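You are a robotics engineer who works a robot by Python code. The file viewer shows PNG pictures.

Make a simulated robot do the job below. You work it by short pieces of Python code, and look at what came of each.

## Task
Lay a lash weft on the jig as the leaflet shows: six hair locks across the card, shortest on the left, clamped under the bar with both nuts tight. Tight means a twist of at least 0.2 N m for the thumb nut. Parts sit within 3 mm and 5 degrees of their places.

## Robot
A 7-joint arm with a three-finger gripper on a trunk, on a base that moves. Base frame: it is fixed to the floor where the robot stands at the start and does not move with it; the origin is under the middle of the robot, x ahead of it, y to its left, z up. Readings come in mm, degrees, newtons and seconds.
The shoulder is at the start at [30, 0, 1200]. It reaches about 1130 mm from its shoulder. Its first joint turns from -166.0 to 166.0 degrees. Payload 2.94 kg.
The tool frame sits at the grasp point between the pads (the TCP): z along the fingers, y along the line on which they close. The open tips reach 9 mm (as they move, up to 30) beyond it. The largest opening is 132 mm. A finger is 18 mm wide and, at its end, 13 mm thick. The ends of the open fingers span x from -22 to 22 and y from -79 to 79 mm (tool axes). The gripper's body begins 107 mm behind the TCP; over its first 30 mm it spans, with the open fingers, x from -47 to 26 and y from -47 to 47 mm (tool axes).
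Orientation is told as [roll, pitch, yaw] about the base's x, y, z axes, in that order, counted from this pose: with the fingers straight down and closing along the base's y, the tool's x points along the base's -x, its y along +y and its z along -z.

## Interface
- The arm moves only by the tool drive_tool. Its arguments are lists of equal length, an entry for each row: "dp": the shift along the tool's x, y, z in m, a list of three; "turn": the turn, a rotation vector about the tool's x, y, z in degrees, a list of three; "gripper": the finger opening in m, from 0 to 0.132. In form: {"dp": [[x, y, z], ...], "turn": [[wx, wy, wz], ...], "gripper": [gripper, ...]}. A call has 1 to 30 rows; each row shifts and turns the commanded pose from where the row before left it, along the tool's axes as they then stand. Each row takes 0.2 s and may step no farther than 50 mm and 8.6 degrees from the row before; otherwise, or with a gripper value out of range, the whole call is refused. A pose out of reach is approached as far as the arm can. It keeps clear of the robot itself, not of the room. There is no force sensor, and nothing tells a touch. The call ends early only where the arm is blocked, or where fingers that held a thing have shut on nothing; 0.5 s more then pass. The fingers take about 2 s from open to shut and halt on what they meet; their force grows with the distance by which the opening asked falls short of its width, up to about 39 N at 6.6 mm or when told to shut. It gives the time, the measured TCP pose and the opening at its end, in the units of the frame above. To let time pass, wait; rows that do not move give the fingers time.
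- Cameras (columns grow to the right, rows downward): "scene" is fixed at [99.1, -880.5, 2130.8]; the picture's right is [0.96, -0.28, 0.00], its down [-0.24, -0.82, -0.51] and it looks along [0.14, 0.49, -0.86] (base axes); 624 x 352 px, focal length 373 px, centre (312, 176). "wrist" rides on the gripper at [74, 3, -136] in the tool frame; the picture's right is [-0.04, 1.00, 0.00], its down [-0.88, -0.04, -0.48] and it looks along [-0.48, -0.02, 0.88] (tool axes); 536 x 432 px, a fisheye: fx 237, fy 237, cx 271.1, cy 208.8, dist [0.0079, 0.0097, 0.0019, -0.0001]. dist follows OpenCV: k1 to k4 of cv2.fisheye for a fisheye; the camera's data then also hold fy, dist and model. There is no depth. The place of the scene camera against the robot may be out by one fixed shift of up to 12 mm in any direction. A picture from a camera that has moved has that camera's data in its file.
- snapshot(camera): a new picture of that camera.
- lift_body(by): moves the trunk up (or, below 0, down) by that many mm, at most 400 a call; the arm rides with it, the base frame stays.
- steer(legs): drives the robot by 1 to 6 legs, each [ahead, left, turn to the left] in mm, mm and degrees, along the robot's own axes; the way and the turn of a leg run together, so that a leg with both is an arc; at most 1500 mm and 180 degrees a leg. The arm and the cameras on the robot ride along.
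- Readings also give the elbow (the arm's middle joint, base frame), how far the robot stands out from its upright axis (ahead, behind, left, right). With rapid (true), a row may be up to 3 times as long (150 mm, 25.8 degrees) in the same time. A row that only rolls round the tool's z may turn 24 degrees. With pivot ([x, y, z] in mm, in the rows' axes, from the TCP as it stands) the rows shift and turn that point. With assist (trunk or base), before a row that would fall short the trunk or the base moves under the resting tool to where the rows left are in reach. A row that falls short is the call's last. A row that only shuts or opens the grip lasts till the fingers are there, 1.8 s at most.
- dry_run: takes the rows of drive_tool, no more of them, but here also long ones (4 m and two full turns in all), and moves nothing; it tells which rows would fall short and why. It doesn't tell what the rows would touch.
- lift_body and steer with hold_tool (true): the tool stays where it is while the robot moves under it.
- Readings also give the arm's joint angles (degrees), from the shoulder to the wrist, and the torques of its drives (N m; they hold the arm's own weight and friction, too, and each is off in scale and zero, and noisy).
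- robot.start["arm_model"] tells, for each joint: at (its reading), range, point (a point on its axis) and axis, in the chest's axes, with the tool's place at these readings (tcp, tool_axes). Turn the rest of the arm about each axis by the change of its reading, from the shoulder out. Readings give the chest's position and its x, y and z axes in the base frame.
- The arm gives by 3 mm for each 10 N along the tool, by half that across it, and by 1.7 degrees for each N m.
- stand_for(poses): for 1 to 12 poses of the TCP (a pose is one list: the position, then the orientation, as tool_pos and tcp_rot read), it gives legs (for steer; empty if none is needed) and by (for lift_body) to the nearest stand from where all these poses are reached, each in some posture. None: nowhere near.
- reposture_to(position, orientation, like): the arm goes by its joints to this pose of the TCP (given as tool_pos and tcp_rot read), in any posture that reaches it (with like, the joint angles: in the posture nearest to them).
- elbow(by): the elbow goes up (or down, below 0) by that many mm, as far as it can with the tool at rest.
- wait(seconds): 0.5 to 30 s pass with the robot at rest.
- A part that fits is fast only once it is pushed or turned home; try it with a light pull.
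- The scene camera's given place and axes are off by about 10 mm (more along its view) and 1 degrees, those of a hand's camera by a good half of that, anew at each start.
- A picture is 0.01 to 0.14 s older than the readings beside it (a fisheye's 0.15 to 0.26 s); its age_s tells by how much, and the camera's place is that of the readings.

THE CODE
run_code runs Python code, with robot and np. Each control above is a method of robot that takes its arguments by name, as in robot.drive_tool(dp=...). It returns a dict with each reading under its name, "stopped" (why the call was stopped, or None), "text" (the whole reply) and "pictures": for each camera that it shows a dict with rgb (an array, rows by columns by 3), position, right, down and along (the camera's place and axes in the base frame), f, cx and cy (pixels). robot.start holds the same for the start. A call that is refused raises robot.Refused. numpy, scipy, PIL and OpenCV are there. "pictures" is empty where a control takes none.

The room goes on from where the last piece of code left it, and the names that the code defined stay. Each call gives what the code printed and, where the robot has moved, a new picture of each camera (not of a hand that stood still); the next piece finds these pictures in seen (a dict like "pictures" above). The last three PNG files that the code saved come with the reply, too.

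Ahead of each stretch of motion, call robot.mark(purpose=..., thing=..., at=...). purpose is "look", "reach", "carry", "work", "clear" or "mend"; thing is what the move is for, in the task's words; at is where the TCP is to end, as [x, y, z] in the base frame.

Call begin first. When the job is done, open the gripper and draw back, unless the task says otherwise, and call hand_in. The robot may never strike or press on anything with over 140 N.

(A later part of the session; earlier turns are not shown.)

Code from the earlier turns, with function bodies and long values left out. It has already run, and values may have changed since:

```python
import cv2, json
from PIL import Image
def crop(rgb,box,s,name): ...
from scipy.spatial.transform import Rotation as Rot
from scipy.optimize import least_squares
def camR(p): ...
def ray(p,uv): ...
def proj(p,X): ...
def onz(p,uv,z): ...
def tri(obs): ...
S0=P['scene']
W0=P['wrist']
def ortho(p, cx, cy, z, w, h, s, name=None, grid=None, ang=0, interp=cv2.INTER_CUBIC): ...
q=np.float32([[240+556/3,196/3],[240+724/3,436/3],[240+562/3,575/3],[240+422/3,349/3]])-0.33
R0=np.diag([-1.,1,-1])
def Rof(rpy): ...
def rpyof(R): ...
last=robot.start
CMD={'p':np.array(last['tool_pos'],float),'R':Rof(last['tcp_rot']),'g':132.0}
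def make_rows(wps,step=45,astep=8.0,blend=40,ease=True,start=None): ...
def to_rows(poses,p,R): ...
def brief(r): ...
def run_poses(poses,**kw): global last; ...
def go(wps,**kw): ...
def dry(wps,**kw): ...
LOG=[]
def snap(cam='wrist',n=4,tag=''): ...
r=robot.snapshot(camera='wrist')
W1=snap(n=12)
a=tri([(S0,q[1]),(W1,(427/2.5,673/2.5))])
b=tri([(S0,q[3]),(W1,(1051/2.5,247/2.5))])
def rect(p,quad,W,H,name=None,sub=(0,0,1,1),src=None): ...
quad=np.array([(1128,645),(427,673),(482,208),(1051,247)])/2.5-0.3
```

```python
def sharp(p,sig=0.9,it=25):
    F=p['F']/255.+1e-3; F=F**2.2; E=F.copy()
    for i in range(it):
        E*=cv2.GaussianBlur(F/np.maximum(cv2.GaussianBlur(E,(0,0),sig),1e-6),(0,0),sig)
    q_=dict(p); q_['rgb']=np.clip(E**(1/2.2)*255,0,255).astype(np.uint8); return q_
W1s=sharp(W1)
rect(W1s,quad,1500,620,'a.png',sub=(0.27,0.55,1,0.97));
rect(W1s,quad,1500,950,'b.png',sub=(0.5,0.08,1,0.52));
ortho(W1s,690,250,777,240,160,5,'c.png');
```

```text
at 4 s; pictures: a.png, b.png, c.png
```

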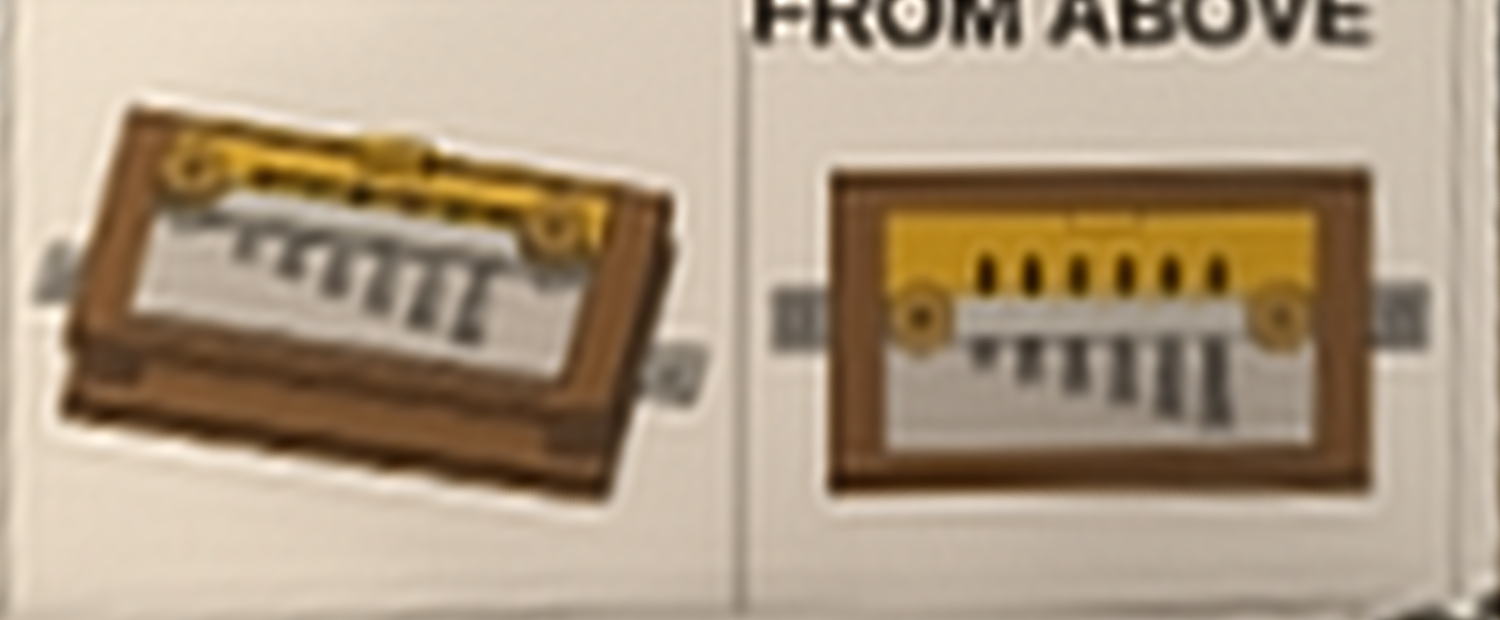

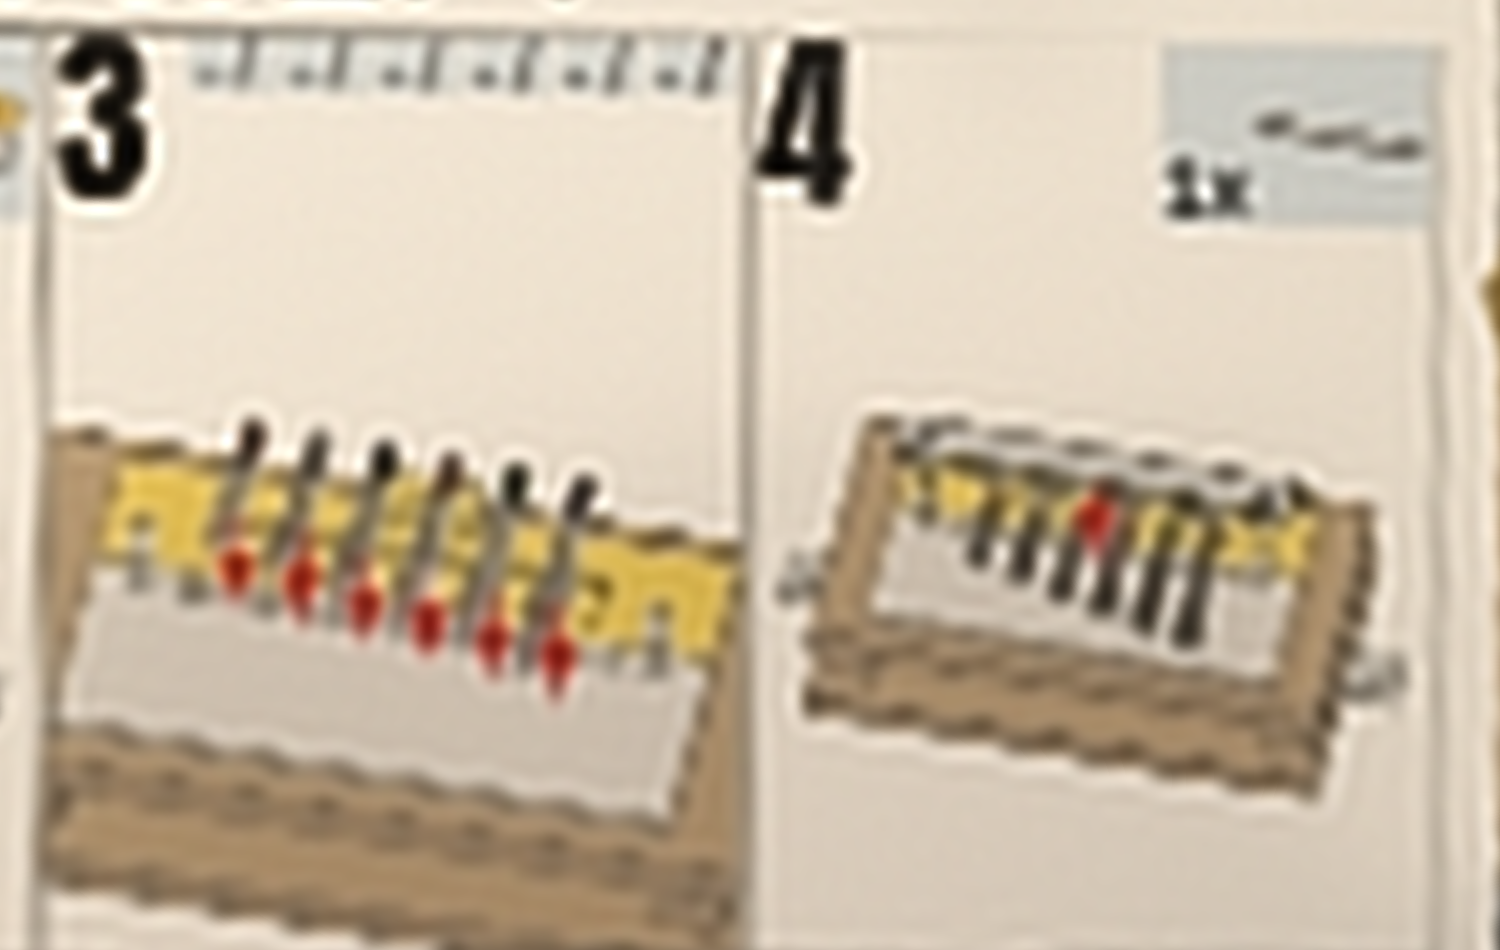

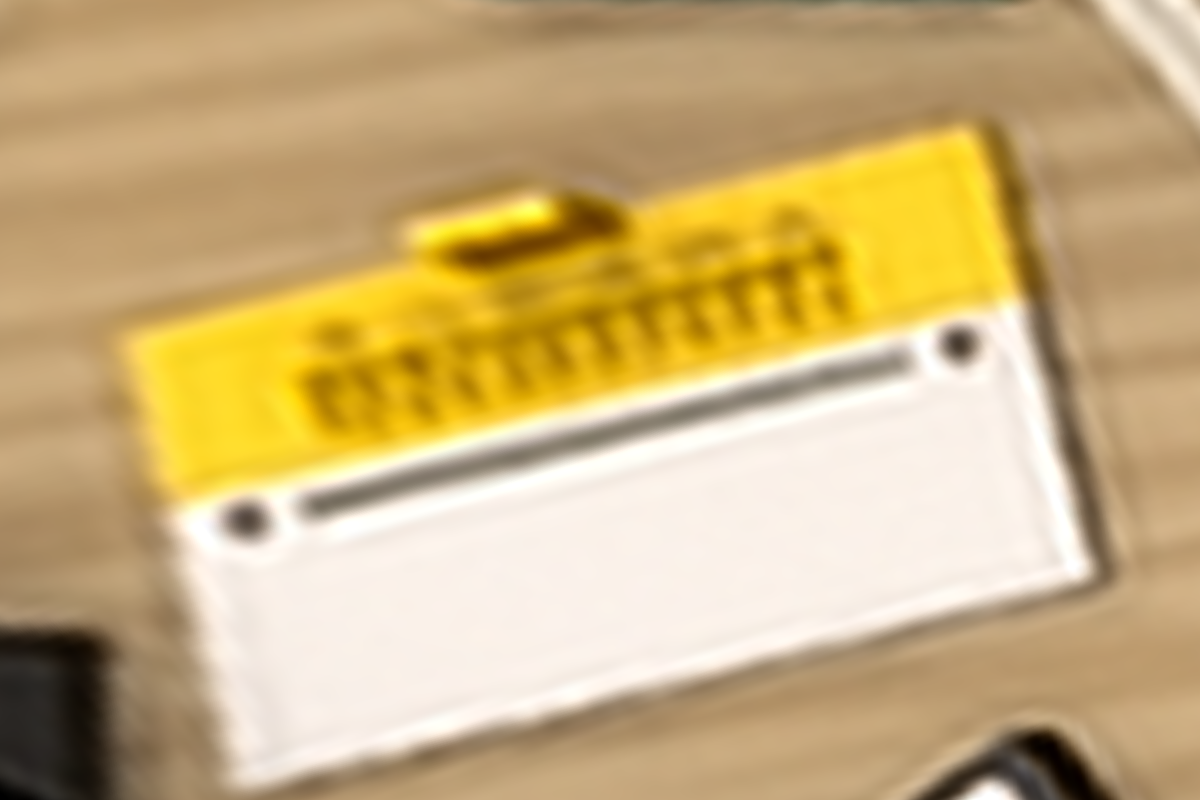

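```python
robot.mark(purpose='reach',thing='card',at=[722,265,810])
go([((700,60,1085),(0,-8,-10),132),((665,225,960),(0,0,-40),110)],blend=100)
W2=snap(n=8); S2=snap('scene',n=8)
def rel(p):
    R=Rof(p['rot']); print('cam in tool (reading)',R.T@(p['position']-p['tcp']),' (cmd)',p['cmd'][1].T@(p['position']-p['cmd'][0]))
rel(W2)
crop(sharp(W2,it=10)['rgb'],(0,0,536,432),2.5,'a.png')
```

```text
t 8.0 pos [663.3, 227.1, 963.2] rot [0.1, -0.2, -40.1] open 110.7 stop None
  q [-19.6, 32.9, 22.5, 76.3, -0.1, 47.8, 59.8] tq [-0.18, -35.86, -25.33, -11.17, 0.06, 0.05, -0.03] base [1.5, 1.1, 0.1] chest [6.7, 2.9, 1198.1] elbow [340.2, 112.3, 1479.0]
  cmd [665. 225. 960.] [  0.   0. -40.] 110.0
cam in tool (reading) [  72.14     2.493 -138.149]  (cmd) [  75.27     2.894 -141.1  ]
at 8 s; pictures: scene, wrist, a.png
```

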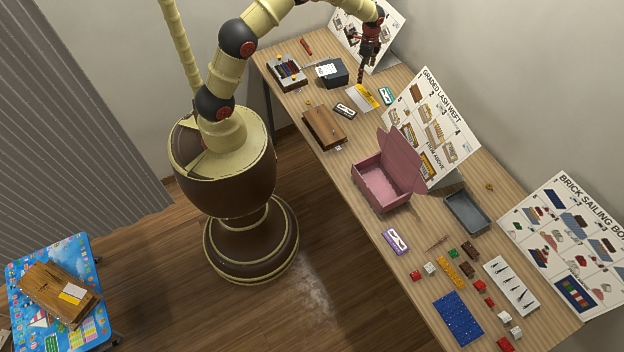

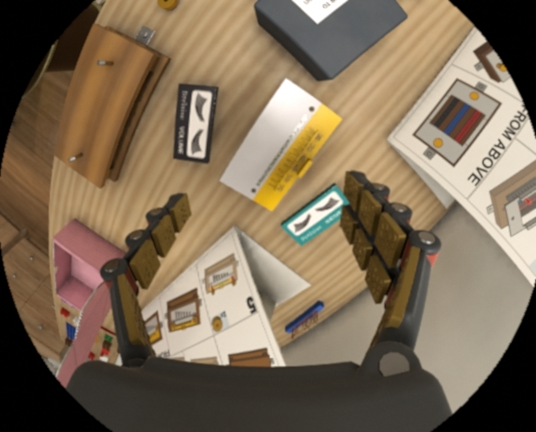

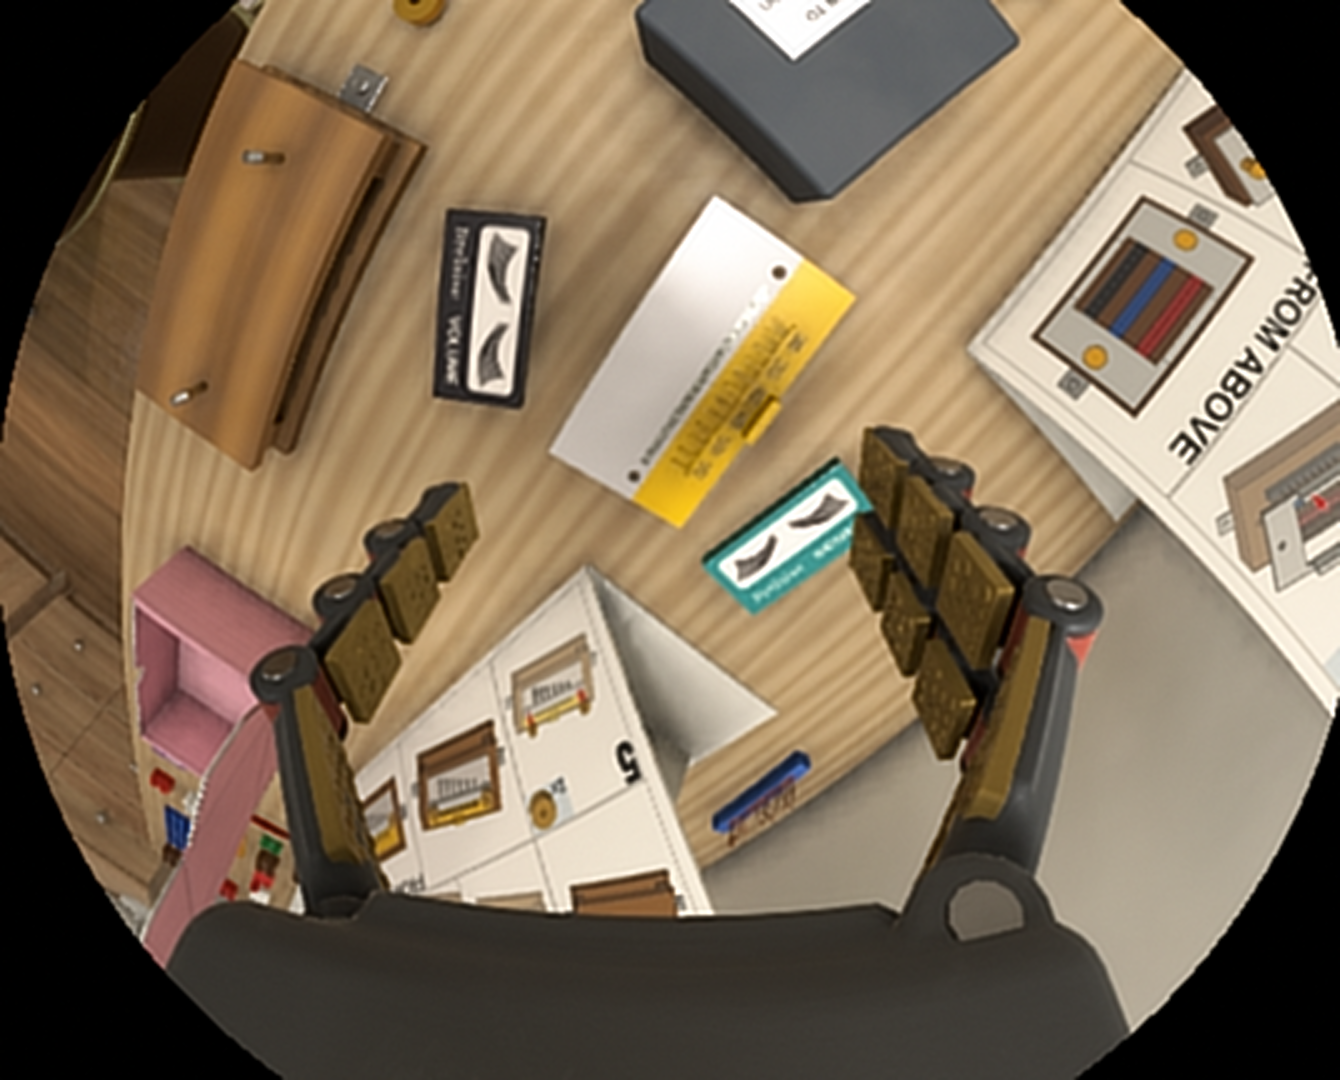

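```python
def U(x,y,s=2.5,o=(0,0)): return ((x+0.5)/s-0.5+o[0],(y+0.5)/s-0.5+o[1])
print(tri([(W1,U(1120,240)),(W2,U(633,476))]),tri([(W1,U(1237,247)),(W2,U(779,271))]),tri([(W1,U(1178,288)),(W2,U(764,423))]))
go([((712,262,870),(0,0,-76),60)])
W3=snap(n=8); S3=snap('scene',n=4); rel(W3)
crop(sharp(W3,it=10)['rgb'],(0,0,536,432),2.5,'a.png')
```

```text
(array([694.991, 163.708, 792.389]), [array([ 0.1, -0.8]), array([0.8, 0.9])]) (array([661.388, 298.795, 796.547]), [array([ 0.2, -0.7]), array([0.9, 1. ])]) (array([716.496, 240.704, 803.308]), [array([ 0.1, -0.6]), array([0.6, 0.7])])
t 10.0 pos [712.7, 263.0, 872.7] rot [-0.4, -0.1, -76.0] open 60.3 stop None
  q [-21.1, 48.2, 20.4, 63.3, -0.1, 48.1, 97.1] tq [-0.21, -41.21, -25.58, -11.18, -0.02, -0.11, -0.03] base [1.5, 1.1, 0.1] chest [8.4, 4.1, 1199.0] elbow [394.6, 142.0, 1391.0]
  cmd [712. 262. 870.] [  0.   0. -76.] 60.0
cam in tool (reading) [  74.587    4.407 -136.664]  (cmd) [  75.627    6.282 -139.2  ]
at 10 s; pictures: scene, wrist, a.png
```

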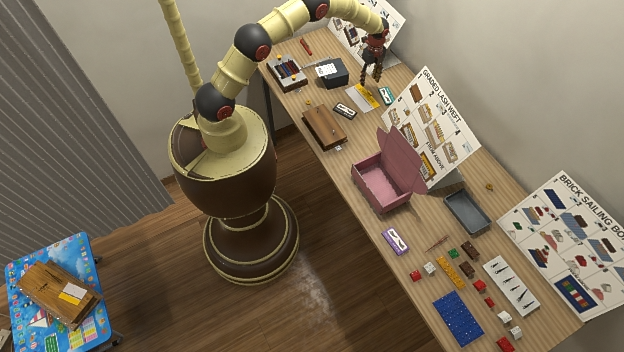

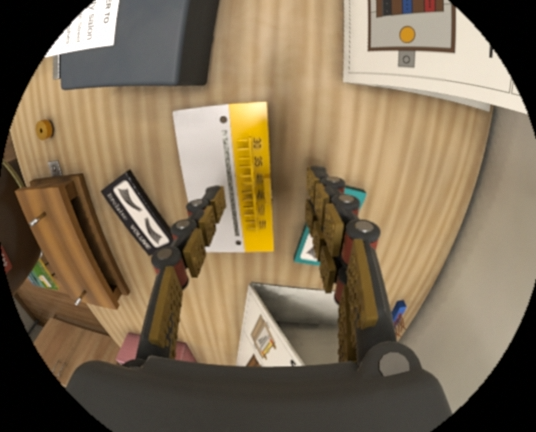

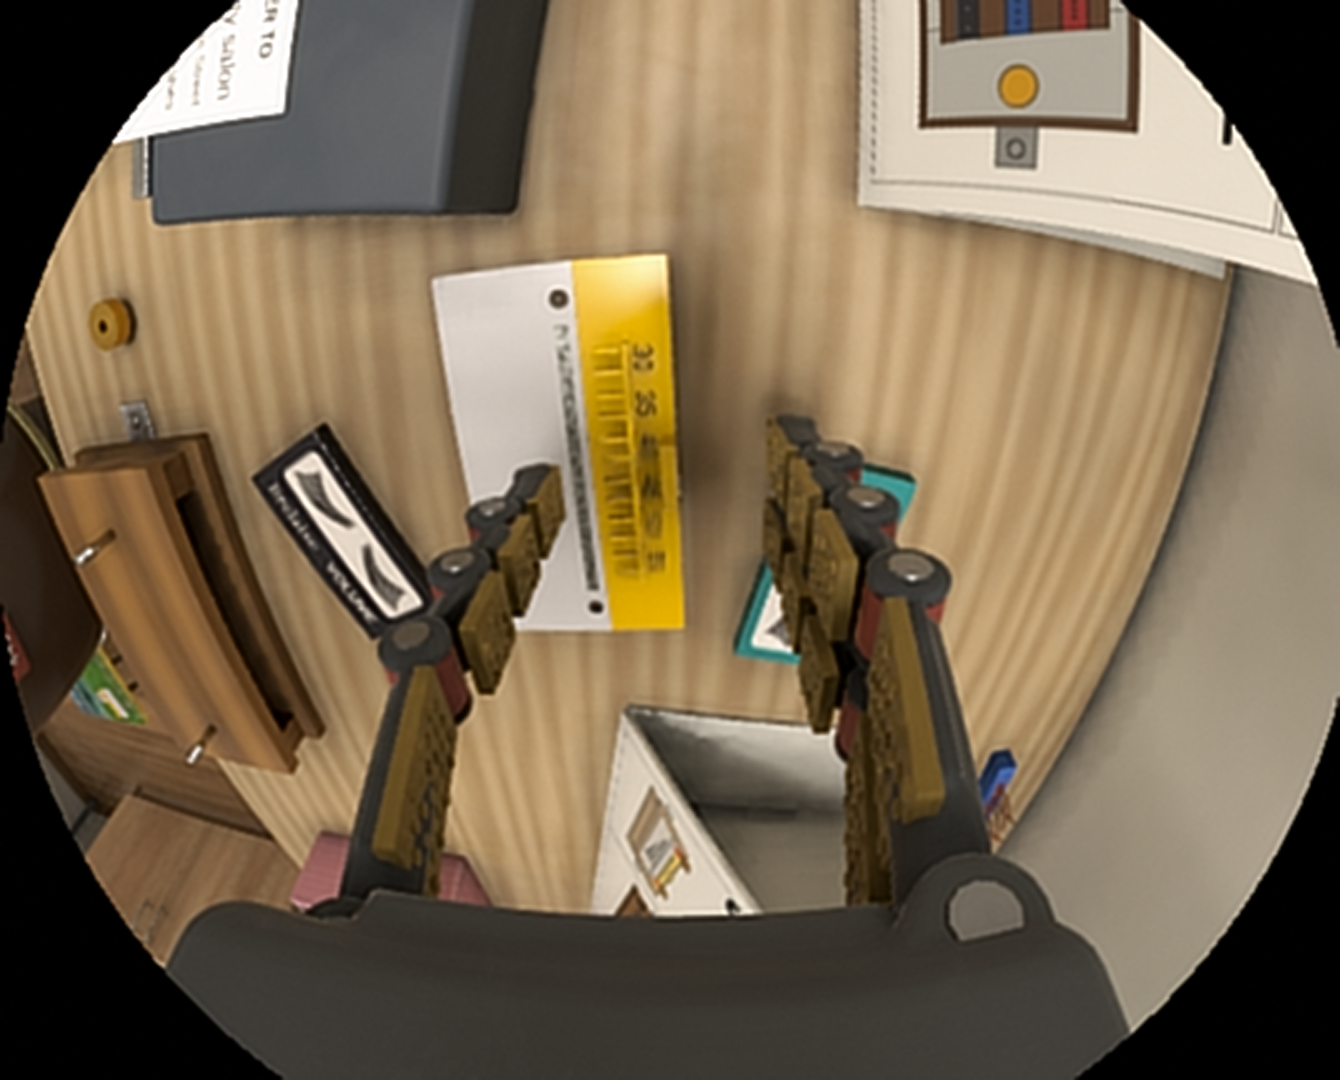

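```python
TC0=np.array([74.,3,-136]); 
RC0=Rot.from_matrix([Rof(p['rot']).T@camR(p) for p in (W1,W2,W3)]).mean().as_matrix()
def toolpose(p):
    R=Rot.from_matrix(camR(p)).as_matrix()@RC0.T; return p['position']-R@TC0,R
CAL={'dt':np.zeros(3),'dr':np.zeros(3)}
def fix(p,dt=None,dr=None,e=None):
    dt=CAL['dt'] if dt is None else dt; dr=CAL['dr'] if dr is None else dr
    raw=p.get('raw',p); t,R=toolpose(raw)
    Rc=R@Rot.from_rotvec(np.radians(dr)).as_matrix()@RC0; pos=t+R@(TC0+dt)
    if e is not None:
        pos=pos+e[:3]; Rc=Rot.from_rotvec(np.radians(e[3:])).as_matrix()@Rc
    q_=dict(p); q_.update(position=pos,right=Rc[:,0],down=Rc[:,1],along=Rc[:,2],raw=raw); return q_
V={'W1':W1,'W2':W2,'W3':W3}
OBS={}
def add(v,d,s=2.5,o=(0,0)):
    for k,xy in d.items(): OBS.setdefault(k,{})[v]=np.array(U(*xy,s=s,o=o))
add('W1',dict(cFR=(1115,183),cBR=(1098,283),cBL=(1240,284),cFL=(1260,196),hR=(1120,240),hL=(1237,247),lf=(1051,247),lf2=(1228,348)))
add('W2',dict(cFR=(552,452),cBR=(681,527),cBL=(856,297),cFL=(717,196),hR=(633,476),hL=(779,271),lf=(587,565),lf2=(969,349),jBL=(386,137),jBR=(253,470),jFL=(244,62),sL=(248,157),sR=(176,402),scr=(364,86)))
add('W3',dict(cFL=(432,279),cBL=(667,254),cBR=(684,627),hL=(558,298),hR=(596,607),lf=(624,709),lf2=(860,205),jBL=(143,466),jBR=(292,772),jFL=(41,478),sL=(82,557),sR=(193,757),scr=(135,421)))
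def triN(cams,obs,keys):
    idx={k:i for i,k in enumerate(keys)}; A=np.zeros((len(keys),3,3)); b=np.zeros((len(keys),3)); per={}
    for v,c in cams.items():
        ks=[k for k in keys if v in obs[k]]
        if not ks: continue
        ii=np.array([idx[k] for k in ks]); uv=np.array([obs[k][v] for k in ks]); d=ray(c,uv); per[v]=(ii,uv,np.eye(3)-d[:,:,None]*d[:,None,:])
    X=None
    for it in range(2):
        A[:]=0;b[:]=0
        for v,(ii,uv,M) in per.items():
            w=np.ones(len(ii)) if X is None else 1e4/np.sum((X[ii]-cams[v]['position'])**2,1)
            A[ii]+=M*w[:,None,None]; b[ii]+=(M@cams[v]['position'])*w[:,None]
        X=np.linalg.solve(A,b[...,None])[...,0]
    return X,{v:proj(cams[v],X[ii])-uv for v,(ii,uv,M) in per.items()}
def BA(obs,views,sp=0.7,sr=0.1,px=0.4,show=True):
    keys=[k for k in obs if sum(v in obs[k] for v in views)>=2]
    def f(x,full=False):
        cams={v:fix(V[v],x[:3],x[3:6],x[6+6*i:12+6*i]) for i,v in enumerate(views)}
        X,res=triN(cams,obs,keys)
        if full: return cams,dict(zip(keys,X)),res
        e=x[6:].reshape(-1,6); r=np.concatenate([r.ravel() for r in res.values()])/px
        r=np.sign(r)*np.sqrt(2*4*(np.sqrt(1+r*r/4)-1))
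        return np.r_[r,x[:3]/4,x[3:6]/0.5,e[:,:3].ravel()/sp,e[:,3:].ravel()/sr]
    s=least_squares(f,np.r_[CAL['dt'],CAL['dr'],np.zeros(6*len(views))]+1e-4,diff_step=None,x_scale=1.0)
    cams,X,res=f(s.x,True); sd=np.sqrt(np.diag(np.linalg.inv(s.jac.T@s.jac)))
    print('cal',s.x[:6],'sd',sd[:6],'cost',s.cost)
    for i,v in enumerate(views): print(v,s.x[6+6*i:12+6*i],'rms',np.sqrt((res[v]**2).mean()).round(2) if v in res else None,len(res.get(v,[])))
    if show:
        for k in X:
            if not k.startswith('_'): print(k,X[k])
    return s.x,cams,X,res
x,cams,X,res=BA(OBS,['W1','W2','W3'],sp=0.05,sr=0.01)
x,cams,X,res=BA(OBS,['W1','W2','W3'])
```

```text
cal [-3.491  9.531  3.831  0.933 -0.474 -0.436] sd [1.57  1.268 3.548 0.148 0.327 0.183] cost 26.71129806022228
W1 [ 0.002 -0.003 -0.001 -0.001 -0.    -0.001] rms 0.47 8
W2 [-0.002  0.011 -0.007  0.003  0.001  0.   ] rms 0.28 14
W3 [-0.001 -0.008  0.009 -0.002  0.     0.   ] rms 0.26 13
cFR [660.014 138.82  787.387]
cBR [745.213 161.47  787.41 ]
cBL [703.526 322.453 791.354]
cFL [617.839 299.951 788.781]
hR [702.523 163.824 787.823]
hL [668.011 299.128 788.507]
lf [725.748 100.375 789.644]
lf2 [765.419 356.908 793.388]
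jBL [487.267 214.464 829.738]
jBR [528.587  10.174 826.922]
jFL [390.377 193.481 832.423]
sL [441.006 167.182 850.278]
sR [473.772  31.52  854.355]
scr [437.296 215.653 790.82 ]
cal [-1.501  4.882  0.634  0.5   -0.232 -0.338] sd [2.395 2.327 3.768 0.216 0.353 0.297] cost 20.84939896683438
W1 [ 0.079 -0.168 -0.068 -0.027 -0.004 -0.048] rms 0.45 8
W2 [-0.048  0.667 -0.387  0.069 -0.01   0.005] rms 0.25 14
W3 [-0.031 -0.498  0.455 -0.052  0.026  0.044] rms 0.24 13
cFR [655.979 139.645 787.809]
cBR [741.533 161.879 788.695]
cBL [699.759 323.794 793.934]
cFL [613.817 301.375 791.197]
hR [698.599 164.437 789.139]
hL [664.098 300.456 790.915]
lf [721.911 100.508 790.434]
lf2 [762.12  358.394 795.891]
jBL [482.749 215.574 831.098]
jBR [524.573  12.372 828.192]
jFL [385.227 194.494 832.925]
sL [436.329 168.14  851.231]
sR [469.735  33.326 855.337]
scr [432.627 217.043 791.678]
at 10 s; pictures: none, as the robot has not moved
```

```python
def zoom(p,box,s,name=None,gam=1.0,it=10,marks=None,grid=10):
    x0,y0,x1,y1=box; src=(sharp(p,it=it) if it and 'F' in p else p)['rgb']
    im=cv2.resize(src[y0:y1,x0:x1],None,fx=s,fy=s,interpolation=cv2.INTER_CUBIC)
    if gam!=1: im=((im/255.)**gam*255).astype(np.uint8)
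    im=np.ascontiguousarray(im)
    if grid:
        for gx in range(-(-x0//grid)*grid,x1,grid):
            c=int(round((gx-x0+0.5)*s-0.5)); cv2.line(im,(c,0),(c,8),(255,0,0),1); cv2.putText(im,str(gx),(c-12,20),0,0.4,(255,0,0),1)
        for gy in range(-(-y0//grid)*grid,y1,grid):
            c=int(round((gy-y0+0.5)*s-0.5)); cv2.line(im,(0,c),(8,c),(255,0,0),1); cv2.putText(im,str(gy),(10,c+4),0,0.4,(255,0,0),1)
    if marks is not None:
        for m in marks:
            m=np.atleast_2d(m); pts=((m-[x0,y0]+0.5)*s-0.5)
            if len(m)==1: cv2.drawMarker(im,tuple(np.round(pts[0]).astype(int).tolist()),(0,0,255),cv2.MARKER_CROSS,9,1)
            else: cv2.polylines(im,[np.round(pts*16).astype(np.int32)],False,(0,90,255),1,cv2.LINE_AA,4)
    if name: Image.fromarray(im).save(name)
    return im
zoom(W3,(190,140,350,240),9,'a.png',gam=0.7);
Image.fromarray(np.vstack([zoom(W2,(150,160,400,250),6,gam=0.6),zoom(W1,(150,160,400,250),6,gam=0.6)])).save('b.png')
```

```text
at 10 s; pictures: a.png, b.png
```

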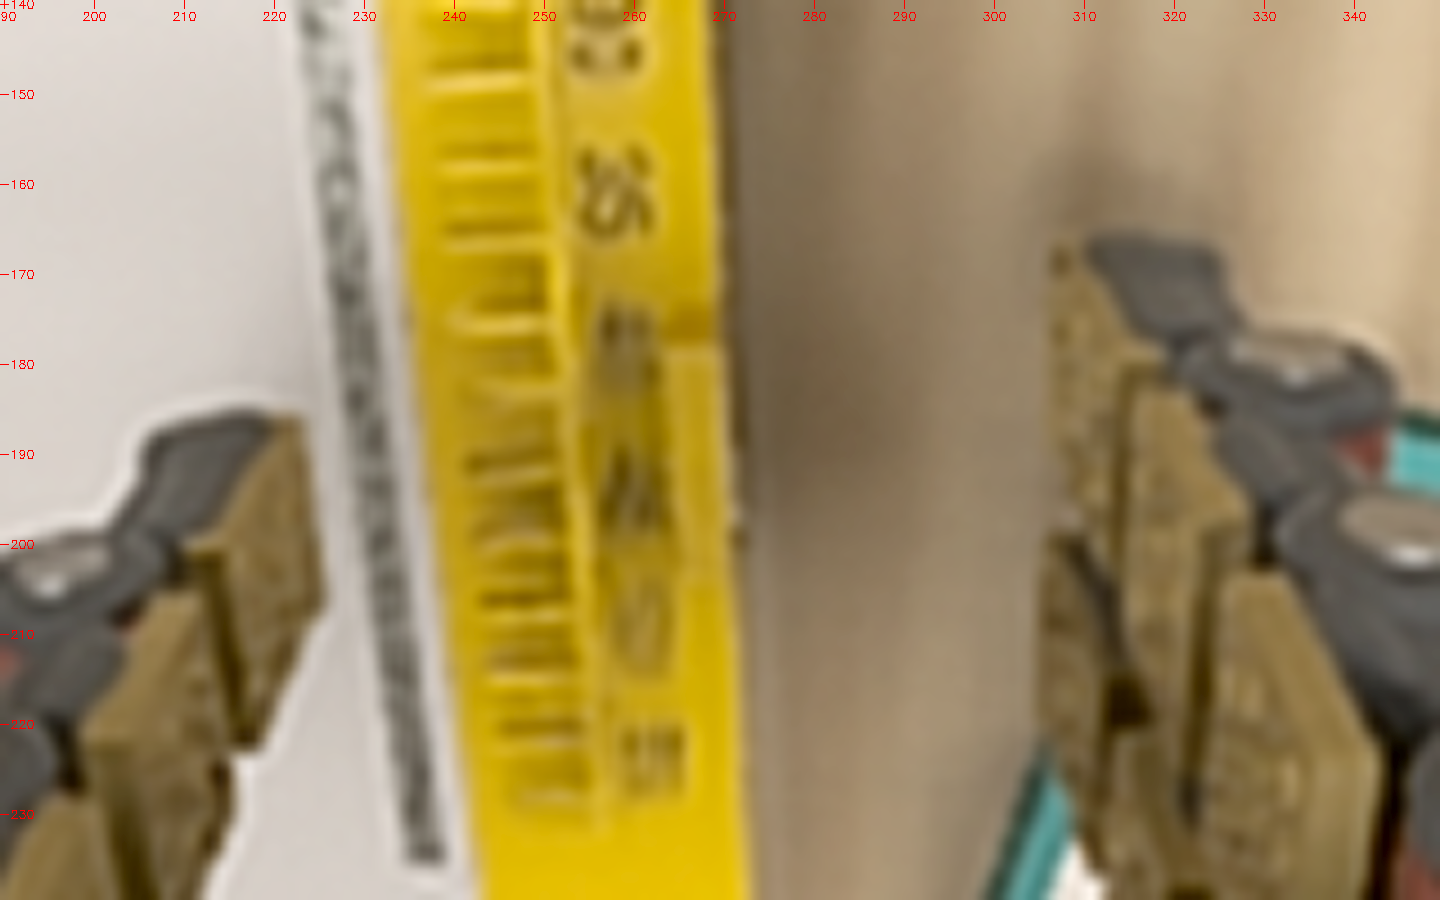

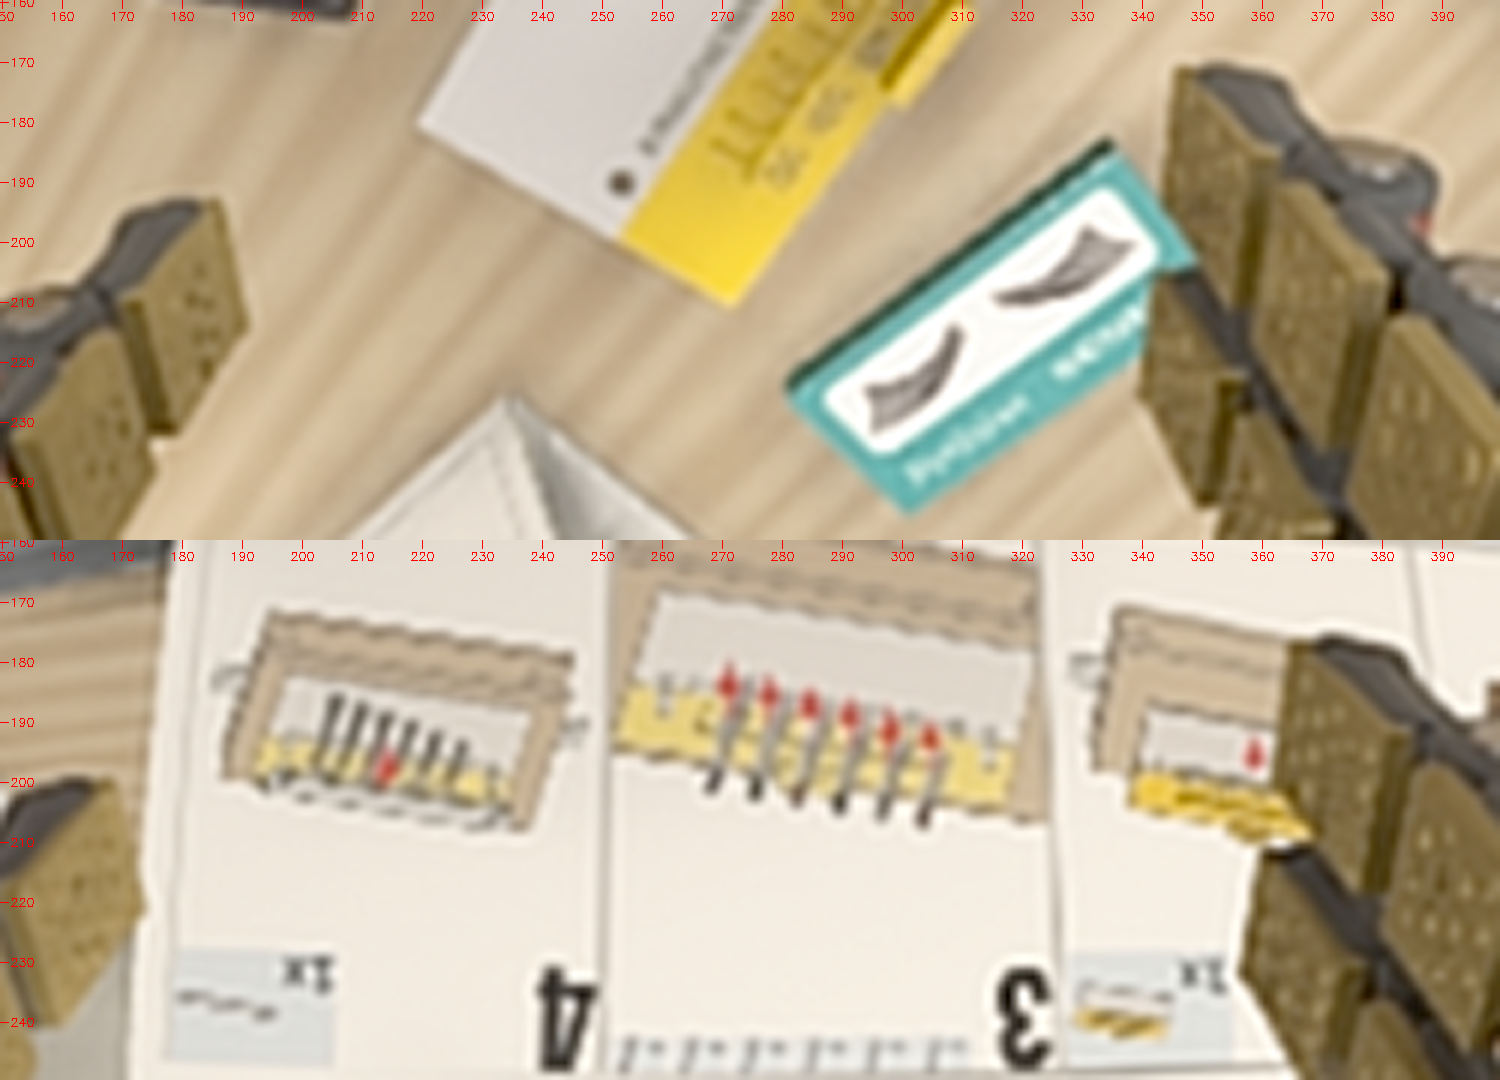

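```python
FING=[(60.3,[(223.0,186.0),(225.5,207.0),(306.3,166.5),(305.5,199.3),(304.8,220)]),
(110.7,[(186.0,192.8),(191.0,214.0),(345.3,171.0),(342.2,204.8),(339.3,225.5)]),
(131.9,[(167.8,199.7),(174.0,221.0),(364.0,176.8),(360.0,211.3),(356.2,232.0)])]
def toolcam(dt=None,dr=None,p=None):
    dt=CAL['dt'] if dt is None else dt; dr=CAL['dr'] if dr is None else dr
    Rc=Rot.from_rotvec(np.radians(dr)).as_matrix()@RC0
    q_=dict(W3 if p is None else p); q_.update(position=TC0+dt,right=Rc[:,0],down=Rc[:,1],along=Rc[:,2]); return q_
def fres(dt,dr,y):
    c=toolcam(dt,dr); w,c2,dl=y[:3]; r=[]
    for i,(o,uv) in enumerate(FING):
        h=o/2+dl; z=y[3+i]
        Xs=[(w,-h,z),(-w,-h,z),(c2+w,h,z),(-c2+w,h,z),(-c2-w,h,z)]
        r.append((proj(c,Xs)-uv).ravel())
    return np.concatenate(r)
def ff(x): return np.r_[fres(x[:3],x[3:6],x[6:])/0.4,x[:3]/4,x[3:6]/0.5,(x[6]+x[7]-22)/0.7,x[8]/1.0,(x[11]-9)/1.0]
s=least_squares(ff,np.r_[np.zeros(6),9,13,0,25,15,9]); print(s.x,np.sqrt(np.diag(np.linalg.inv(s.jac.T@s.jac))),s.cost); print(fres(s.x[:3],s.x[3:6],s.x[6:]).round(1))
Image.fromarray(np.vstack([ortho(cams[v],640,250,790,460,330,1.6) for v in ('W2','W3')])).save('a.png')
```

```text
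[-0.436  5.673  7.085  0.596  0.069 -0.53   8.732 12.798  0.087 28.37  18.372  8.557] [1.002 1.198 1.341 0.345 0.41  0.174 0.105 0.138 0.29  1.132 1.043 0.972] 10.50217534000464
[-0.1 -0.1  0.1  0.1  0.3  0.1  0.1  0.2  0.  -0.4  0.4  0.2 -0.2  0.2 -0.1  0.2 -0.5  0.1 -0.1 -0.1  0.3 -0.1 -0.5  0.2  0.6 -0.4 -0.3 -0.2 -0.1
  0.1]
at 10 s; pictures: a.png
```

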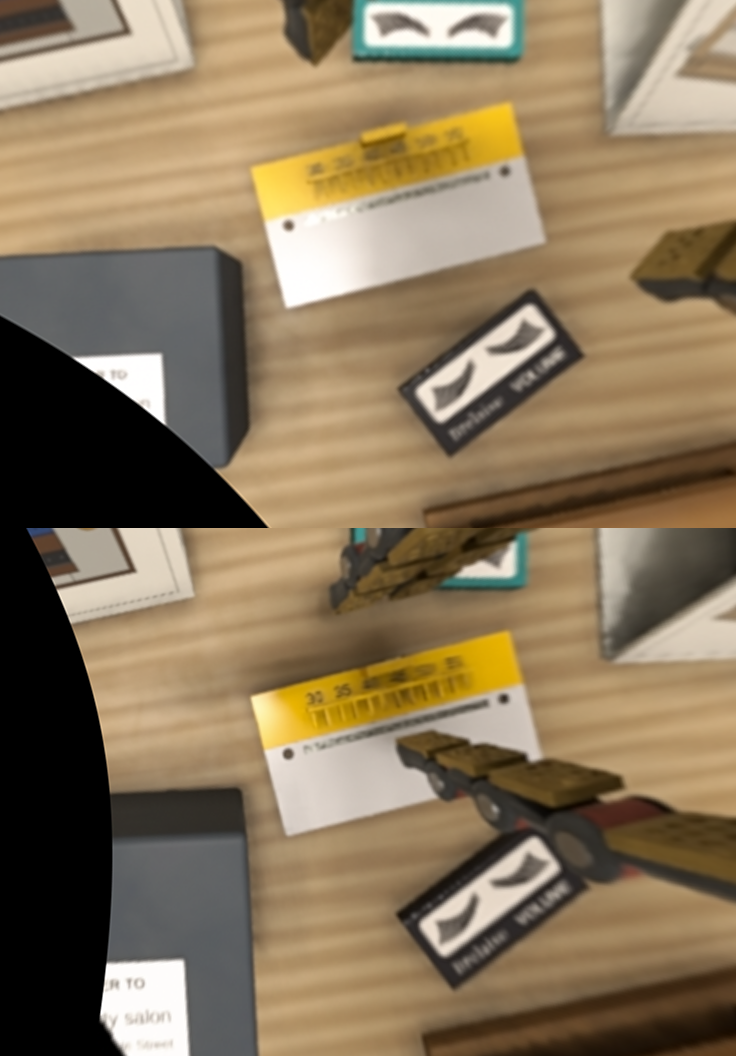

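```python
CAL['dt'],CAL['dr']=s.x[:3].copy(),s.x[3:6].copy(); FY=s.x[6:].copy()
NORM={}
def patch(c,X,n,half,res):
    n=np.array(n,float);n/=np.linalg.norm(n); a=np.cross([0,1,0],n); a/=np.linalg.norm(a); b=np.cross(n,a)
    k=int(round(half/res)); u,v=np.meshgrid(np.arange(-k,k+1)*res,np.arange(-k,k+1)*res)
    m=proj(c,X+u[...,None]*a+v[...,None]*b).astype(np.float32)
    F=c['F'] if 'F' in c else c['rgb'].astype(np.float32)
    return cv2.remap(((F/255.)**1.0).astype(np.float32),m[...,0],m[...,1],cv2.INTER_CUBIC),a,b
def match(cr,c,X,n=(0,0,1),hpx=7,spx=4,X2=None):
    X2=X if X2 is None else X2
    mm=max(np.linalg.norm(X-cr['position'])/cr['f'],np.linalg.norm(X2-c['position'])/c['f']); res=mm/4
    T,a,b=patch(cr,X,n,hpx*mm,res); I,_,_=patch(c,X2,n,(hpx+spx)*mm,res)
    T=cv2.GaussianBlur(T,(0,0),2);I=cv2.GaussianBlur(I,(0,0),2)
    M=cv2.matchTemplate(I,T,cv2.TM_CCOEFF_NORMED); j,i=np.unravel_index(M.argmax(),M.shape); k=(M.shape[0]-1)//2
    if i in(0,2*k) or j in (0,2*k): return None,0
    di=0.5*(M[j,i-1]-M[j,i+1])/(M[j,i-1]-2*M[j,i]+M[j,i+1]); dj=0.5*(M[j-1,i]-M[j+1,i])/(M[j-1,i]-2*M[j,i]+M[j+1,i])
    return proj(c,X2+(i+di-k)*res*a+(j+dj-k)*res*b),M[j,i]
def onplane(c,uv,X,n=(0,0,1)):
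    d=ray(c,uv)[0]; n=np.array(n,float); return c['position']+d*((X-c['position'])@n)/(d@n)
def refine(k,cams,X,ref,views=None,thr=0.8,**kw):
    n=NORM.get(k,(0,0,1)); Xr=onplane(cams[ref],OBS[k][ref],X,n); out=[]
    for v in (views or list(OBS[k])):
        if v==ref or v not in cams: continue
        X2=onplane(cams[v],OBS[k][v],X,n) if v in OBS[k] else Xr
        uv,sc_=match(cams[ref],cams[v],Xr,n,X2=X2,**kw)
        if sc_>thr: out.append((v,np.round(uv-proj(cams[v],X2),1).tolist(),round(float(sc_),2))); OBS[k][v]=uv
        else: out.append((v,'fail',round(float(sc_),2)))
    return out
add('W2',dict(l1=(501,262),l2=(490,362),o1=(1096,357),o2=(1072,383),yl=(803,259),yr=(632,499),lab=(795,60),p5=(550,685)))
add('W3',dict(l1=(318,492),l2=(384,584),o1=(1017,86),o2=(1016,148),yl=(571,261),yr=(610,629),lab=(284,113),p5=(658,842)))
add('W1',dict(l2=(1166,122),o2=(1268,405),p5=(1003,300),yr=(1105,246),yl=(1246,254)))
for k in('o1','o2'): NORM[k]=(-0.86,-0.18,0.48)
NORM['p5']=(-0.9,-0.07,0.42)
LEVEL=[['cFR','cBR','cBL','cFL','hR','hL','yl','yr'],['jBL','jBR','jFL'],['sL','sR'],['l1','l2']]
def BA(obs,views,sp=0.7,sr=0.1,px=0.35,show=True,x0=None,lv=0.4):
    keys=[k for k in obs if sum(v in obs[k] for v in views)>=2]; nv=len(views); idx={k:i for i,k in enumerate(keys)}
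    lev=[[idx[k] for k in L if k in idx] for L in LEVEL]; lev=[l for l in lev if len(l)>1]
    def f(x,full=False):
        cams={v:fix(V[v],x[:3],x[3:6],x[6+6*i:12+6*i]) for i,v in enumerate(views)}
        X,res=triN(cams,obs,keys)
        if full: return cams,dict(zip(keys,X)),res
        e=x[6:6+6*nv].reshape(-1,6); y=x[6+6*nv:]; r=np.concatenate([r.ravel() for r in res.values()])/px
        r=np.r_[r,np.concatenate([X[l,2]-X[l,2].mean() for l in lev])/lv] if lev else r
        r=np.sign(r)*np.sqrt(2*2*(np.sqrt(1+r*r/2)-1))
        return np.r_[r,x[:3]/5,x[3:6]/0.5,e[:,:3].ravel()/sp,e[:,3:].ravel()/sr,fres(x[:3],x[3:6],y)/0.4,(y[0]+y[1]-22)/0.7,y[2]/1.0,(y[5]-9)/1.0]
    s=least_squares(f,np.r_[CAL['dt'],CAL['dr'],np.zeros(6*nv),FY],max_nfev=40)
    cams,X,res=f(s.x,True); sd=np.sqrt(np.diag(np.linalg.inv(s.jac.T@s.jac)))
    print('cal',s.x[:6],'sd',sd[:6],'cost',round(s.cost,1),'fing',s.x[6+6*nv:])
    for i,v in enumerate(views):
        t,R=toolpose(V[v]); print(v,s.x[6+6*i:12+6*i],'tcp-cam',V[v]['tcp']-t,'rms',np.sqrt((res[v]**2).mean()).round(2) if v in res else None,len(res.get(v,[])))
    if show:
        for k in X:
            if not k.startswith('_'): print(k,X[k])
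    return s.x,cams,X,res
x,cams,X,res=BA(OBS,['W1','W2','W3'],show=False)
for k in OBS:
    if k[0] in 'js' or k in('lf','lf2'): continue
    print(k,refine(k,cams,X[k],'W2',spx=3))
x,cams,X,res=BA(OBS,['W1','W2','W3'])
```

```text
cal [ 1.306  5.771  8.042  0.661 -0.676 -0.571] sd [0.518 0.434 1.127 0.119 0.142 0.094] cost 96.1 fing [ 8.785 12.807 -0.019 27.692 18.018  8.39 ]
W1 [-0.376 -0.071 -0.221 -0.092  0.059 -0.031] tcp-cam [ 0.312  0.939 -0.114] rms 0.51 13
W2 [ 0.273  0.573 -0.022  0.021  0.009  0.061] tcp-cam [-0.846  1.667 -2.087] rms 0.33 22
W3 [ 0.103 -0.502  0.243 -0.107 -0.108  0.052] tcp-cam [-1.49  -0.841 -0.719] rms 0.27 21
cFR [('W1', [0.9, 0.8], 0.98)]
cBR [('W1', [0.1, 0.6], 0.94), ('W3', [-0.1, -0.2], 0.98)]
cBL [('W1', [-2.6, 0.7], 0.94), ('W3', 'fail', 0.52)]
cFL [('W1', [-1.0, 1.1], 0.93), ('W3', [1.3, -0.7], 0.99)]
hR [('W1', [0.2, 0.1], 0.96), ('W3', [-0.4, 0.0], 0.99)]
hL [('W1', [-0.3, -0.6], 0.93), ('W3', [-0.4, -0.3], 0.98)]
l1 [('W3', [0.4, 0.5], 0.99)]
l2 [('W3', [0.2, 0.6], 0.99), ('W1', [-1.2, 0.0], 0.98)]
o1 [('W3', [0.9, -0.9], 0.98)]
o2 [('W3', [-1.0, 0.1], 0.99), ('W1', 'fail', 0.0)]
yl [('W3', [-0.2, 0.7], 0.99), ('W1', [-1.1, -0.8], 0.95)]
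yr [('W3', [1.0, 0.0], 0.98), ('W1', [0.2, 1.0], 0.95)]
lab [('W3', [0.4, -1.1], 1.0)]
p5 [('W3', 'fail', 0.0), ('W1', [1.3, -1.2], 0.96)]
cal [ 0.747  4.623  8.402  0.304 -0.515 -0.655] sd [0.513 0.409 1.125 0.111 0.141 0.093] cost 59.9 fing [ 8.729 12.824 -0.137 28.036 18.35   8.713]
W1 [ 0.053 -0.155  0.114 -0.008  0.019 -0.052] tcp-cam [ 0.312  0.939 -0.114] rms 0.26 13
W2 [ 0.338  0.601 -0.522  0.047 -0.005  0.046] tcp-cam [-0.846  1.667 -2.087] rms 0.25 22
W3 [-0.391 -0.446  0.408 -0.086 -0.046  0.003] tcp-cam [-1.49  -0.841 -0.719] rms 0.23 21
cFR [656.793 141.888 782.705]
cBR [742.254 163.952 782.513]
cBL [700.331 324.953 783.642]
cFL [614.661 302.601 781.788]
hR [699.104 166.092 782.825]
hL [663.947 301.633 782.857]
lf [723.003 102.073 783.792]
lf2 [761.428 359.741 790.088]
jBL [483.248 215.777 822.572]
jBR [526.875  14.39  821.679]
jFL [385.947 194.188 823.967]
sL [437.207 168.276 842.78 ]
sR [471.998  34.887 848.236]
scr [433.422 216.886 782.937]
l1 [563.543 201.328 788.902]
l2 [596.071 157.677 789.096]
o1 [780.65  403.472 846.186]
o2 [780.458 382.99  851.825]
yl [666.788 315.257 783.226]
yr [709.334 155.076 782.835]
lab [590.84  357.451 853.233]
p5 [753.097  46.136 830.564]
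at 10 s; pictures: none, as the robot has not moved
```

```python
def toolpose(p):
    R=Rot.from_matrix(camR(p)).as_matrix()@RC0.T; t=p['position']-R@TC0
    return (t+p['tcp'])/2,R
x,cams,X,res=BA(OBS,['W1','W2','W3'],sp=0.5,show=False)
CAL['dt'],CAL['dr']=x[:3].copy(),x[3:6].copy()
def frame2(L,Rr):
    o=(L+Rr)/2; ey=L-Rr; ey[2]=0; ey/=np.linalg.norm(ey); ez=np.array([0,0,1.]); return o,np.array([np.cross(ey,ez),ey,ez]).T
oc,Rc=frame2(X['hL'],X['hR']); print(oc,np.degrees(np.arctan2(Rc[1,0],Rc[0,0])))
for k in LEVEL[0]: print(k,Rc.T@(X[k]-oc))
Image.fromarray(np.hstack([zoom(W2,(280,145,330,195),14),zoom(W3,(245,165,295,215),14)])).save('a.png')
Image.fromarray(np.hstack([zoom(W1,(445,85,495,135),14),zoom(W2,(60,45,130,185),5),zoom(W3,(20,190,100,330),5)])).save('b.png')
```

```text
cal [ 0.877  4.606  8.161  0.304 -0.534 -0.672] sd [0.506 0.391 1.11  0.106 0.137 0.091] cost 58.6 fing [ 8.745 12.833 -0.085 27.943 18.236  8.589]
W1 [-0.062 -0.069  0.001 -0.025  0.048 -0.036] tcp-cam [ 0.156  0.47  -0.057] rms 0.25 13
W2 [ 0.272  0.103 -0.227  0.012 -0.023  0.045] tcp-cam [-0.423  0.833 -1.043] rms 0.25 22
W3 [-0.21  -0.033  0.226 -0.074 -0.052  0.004] tcp-cam [-0.745 -0.421 -0.36 ] rms 0.22 21
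[681.019 234.086 782.85 ] 14.563616527070561
cFR [-46.971 -82.724  -0.165]
cBR [ 41.183 -82.83   -0.333]
cBL [41.014 83.342  0.81 ]
cFL [-47.397  83.224  -1.057]
hR [ -0.    -69.928  -0.023]
hL [ 0.    69.928  0.023]
yl [ 6.162 82.384  0.39 ]
yr [  7.129 -83.15   -0.016]
at 10 s; pictures: a.png, b.png
```

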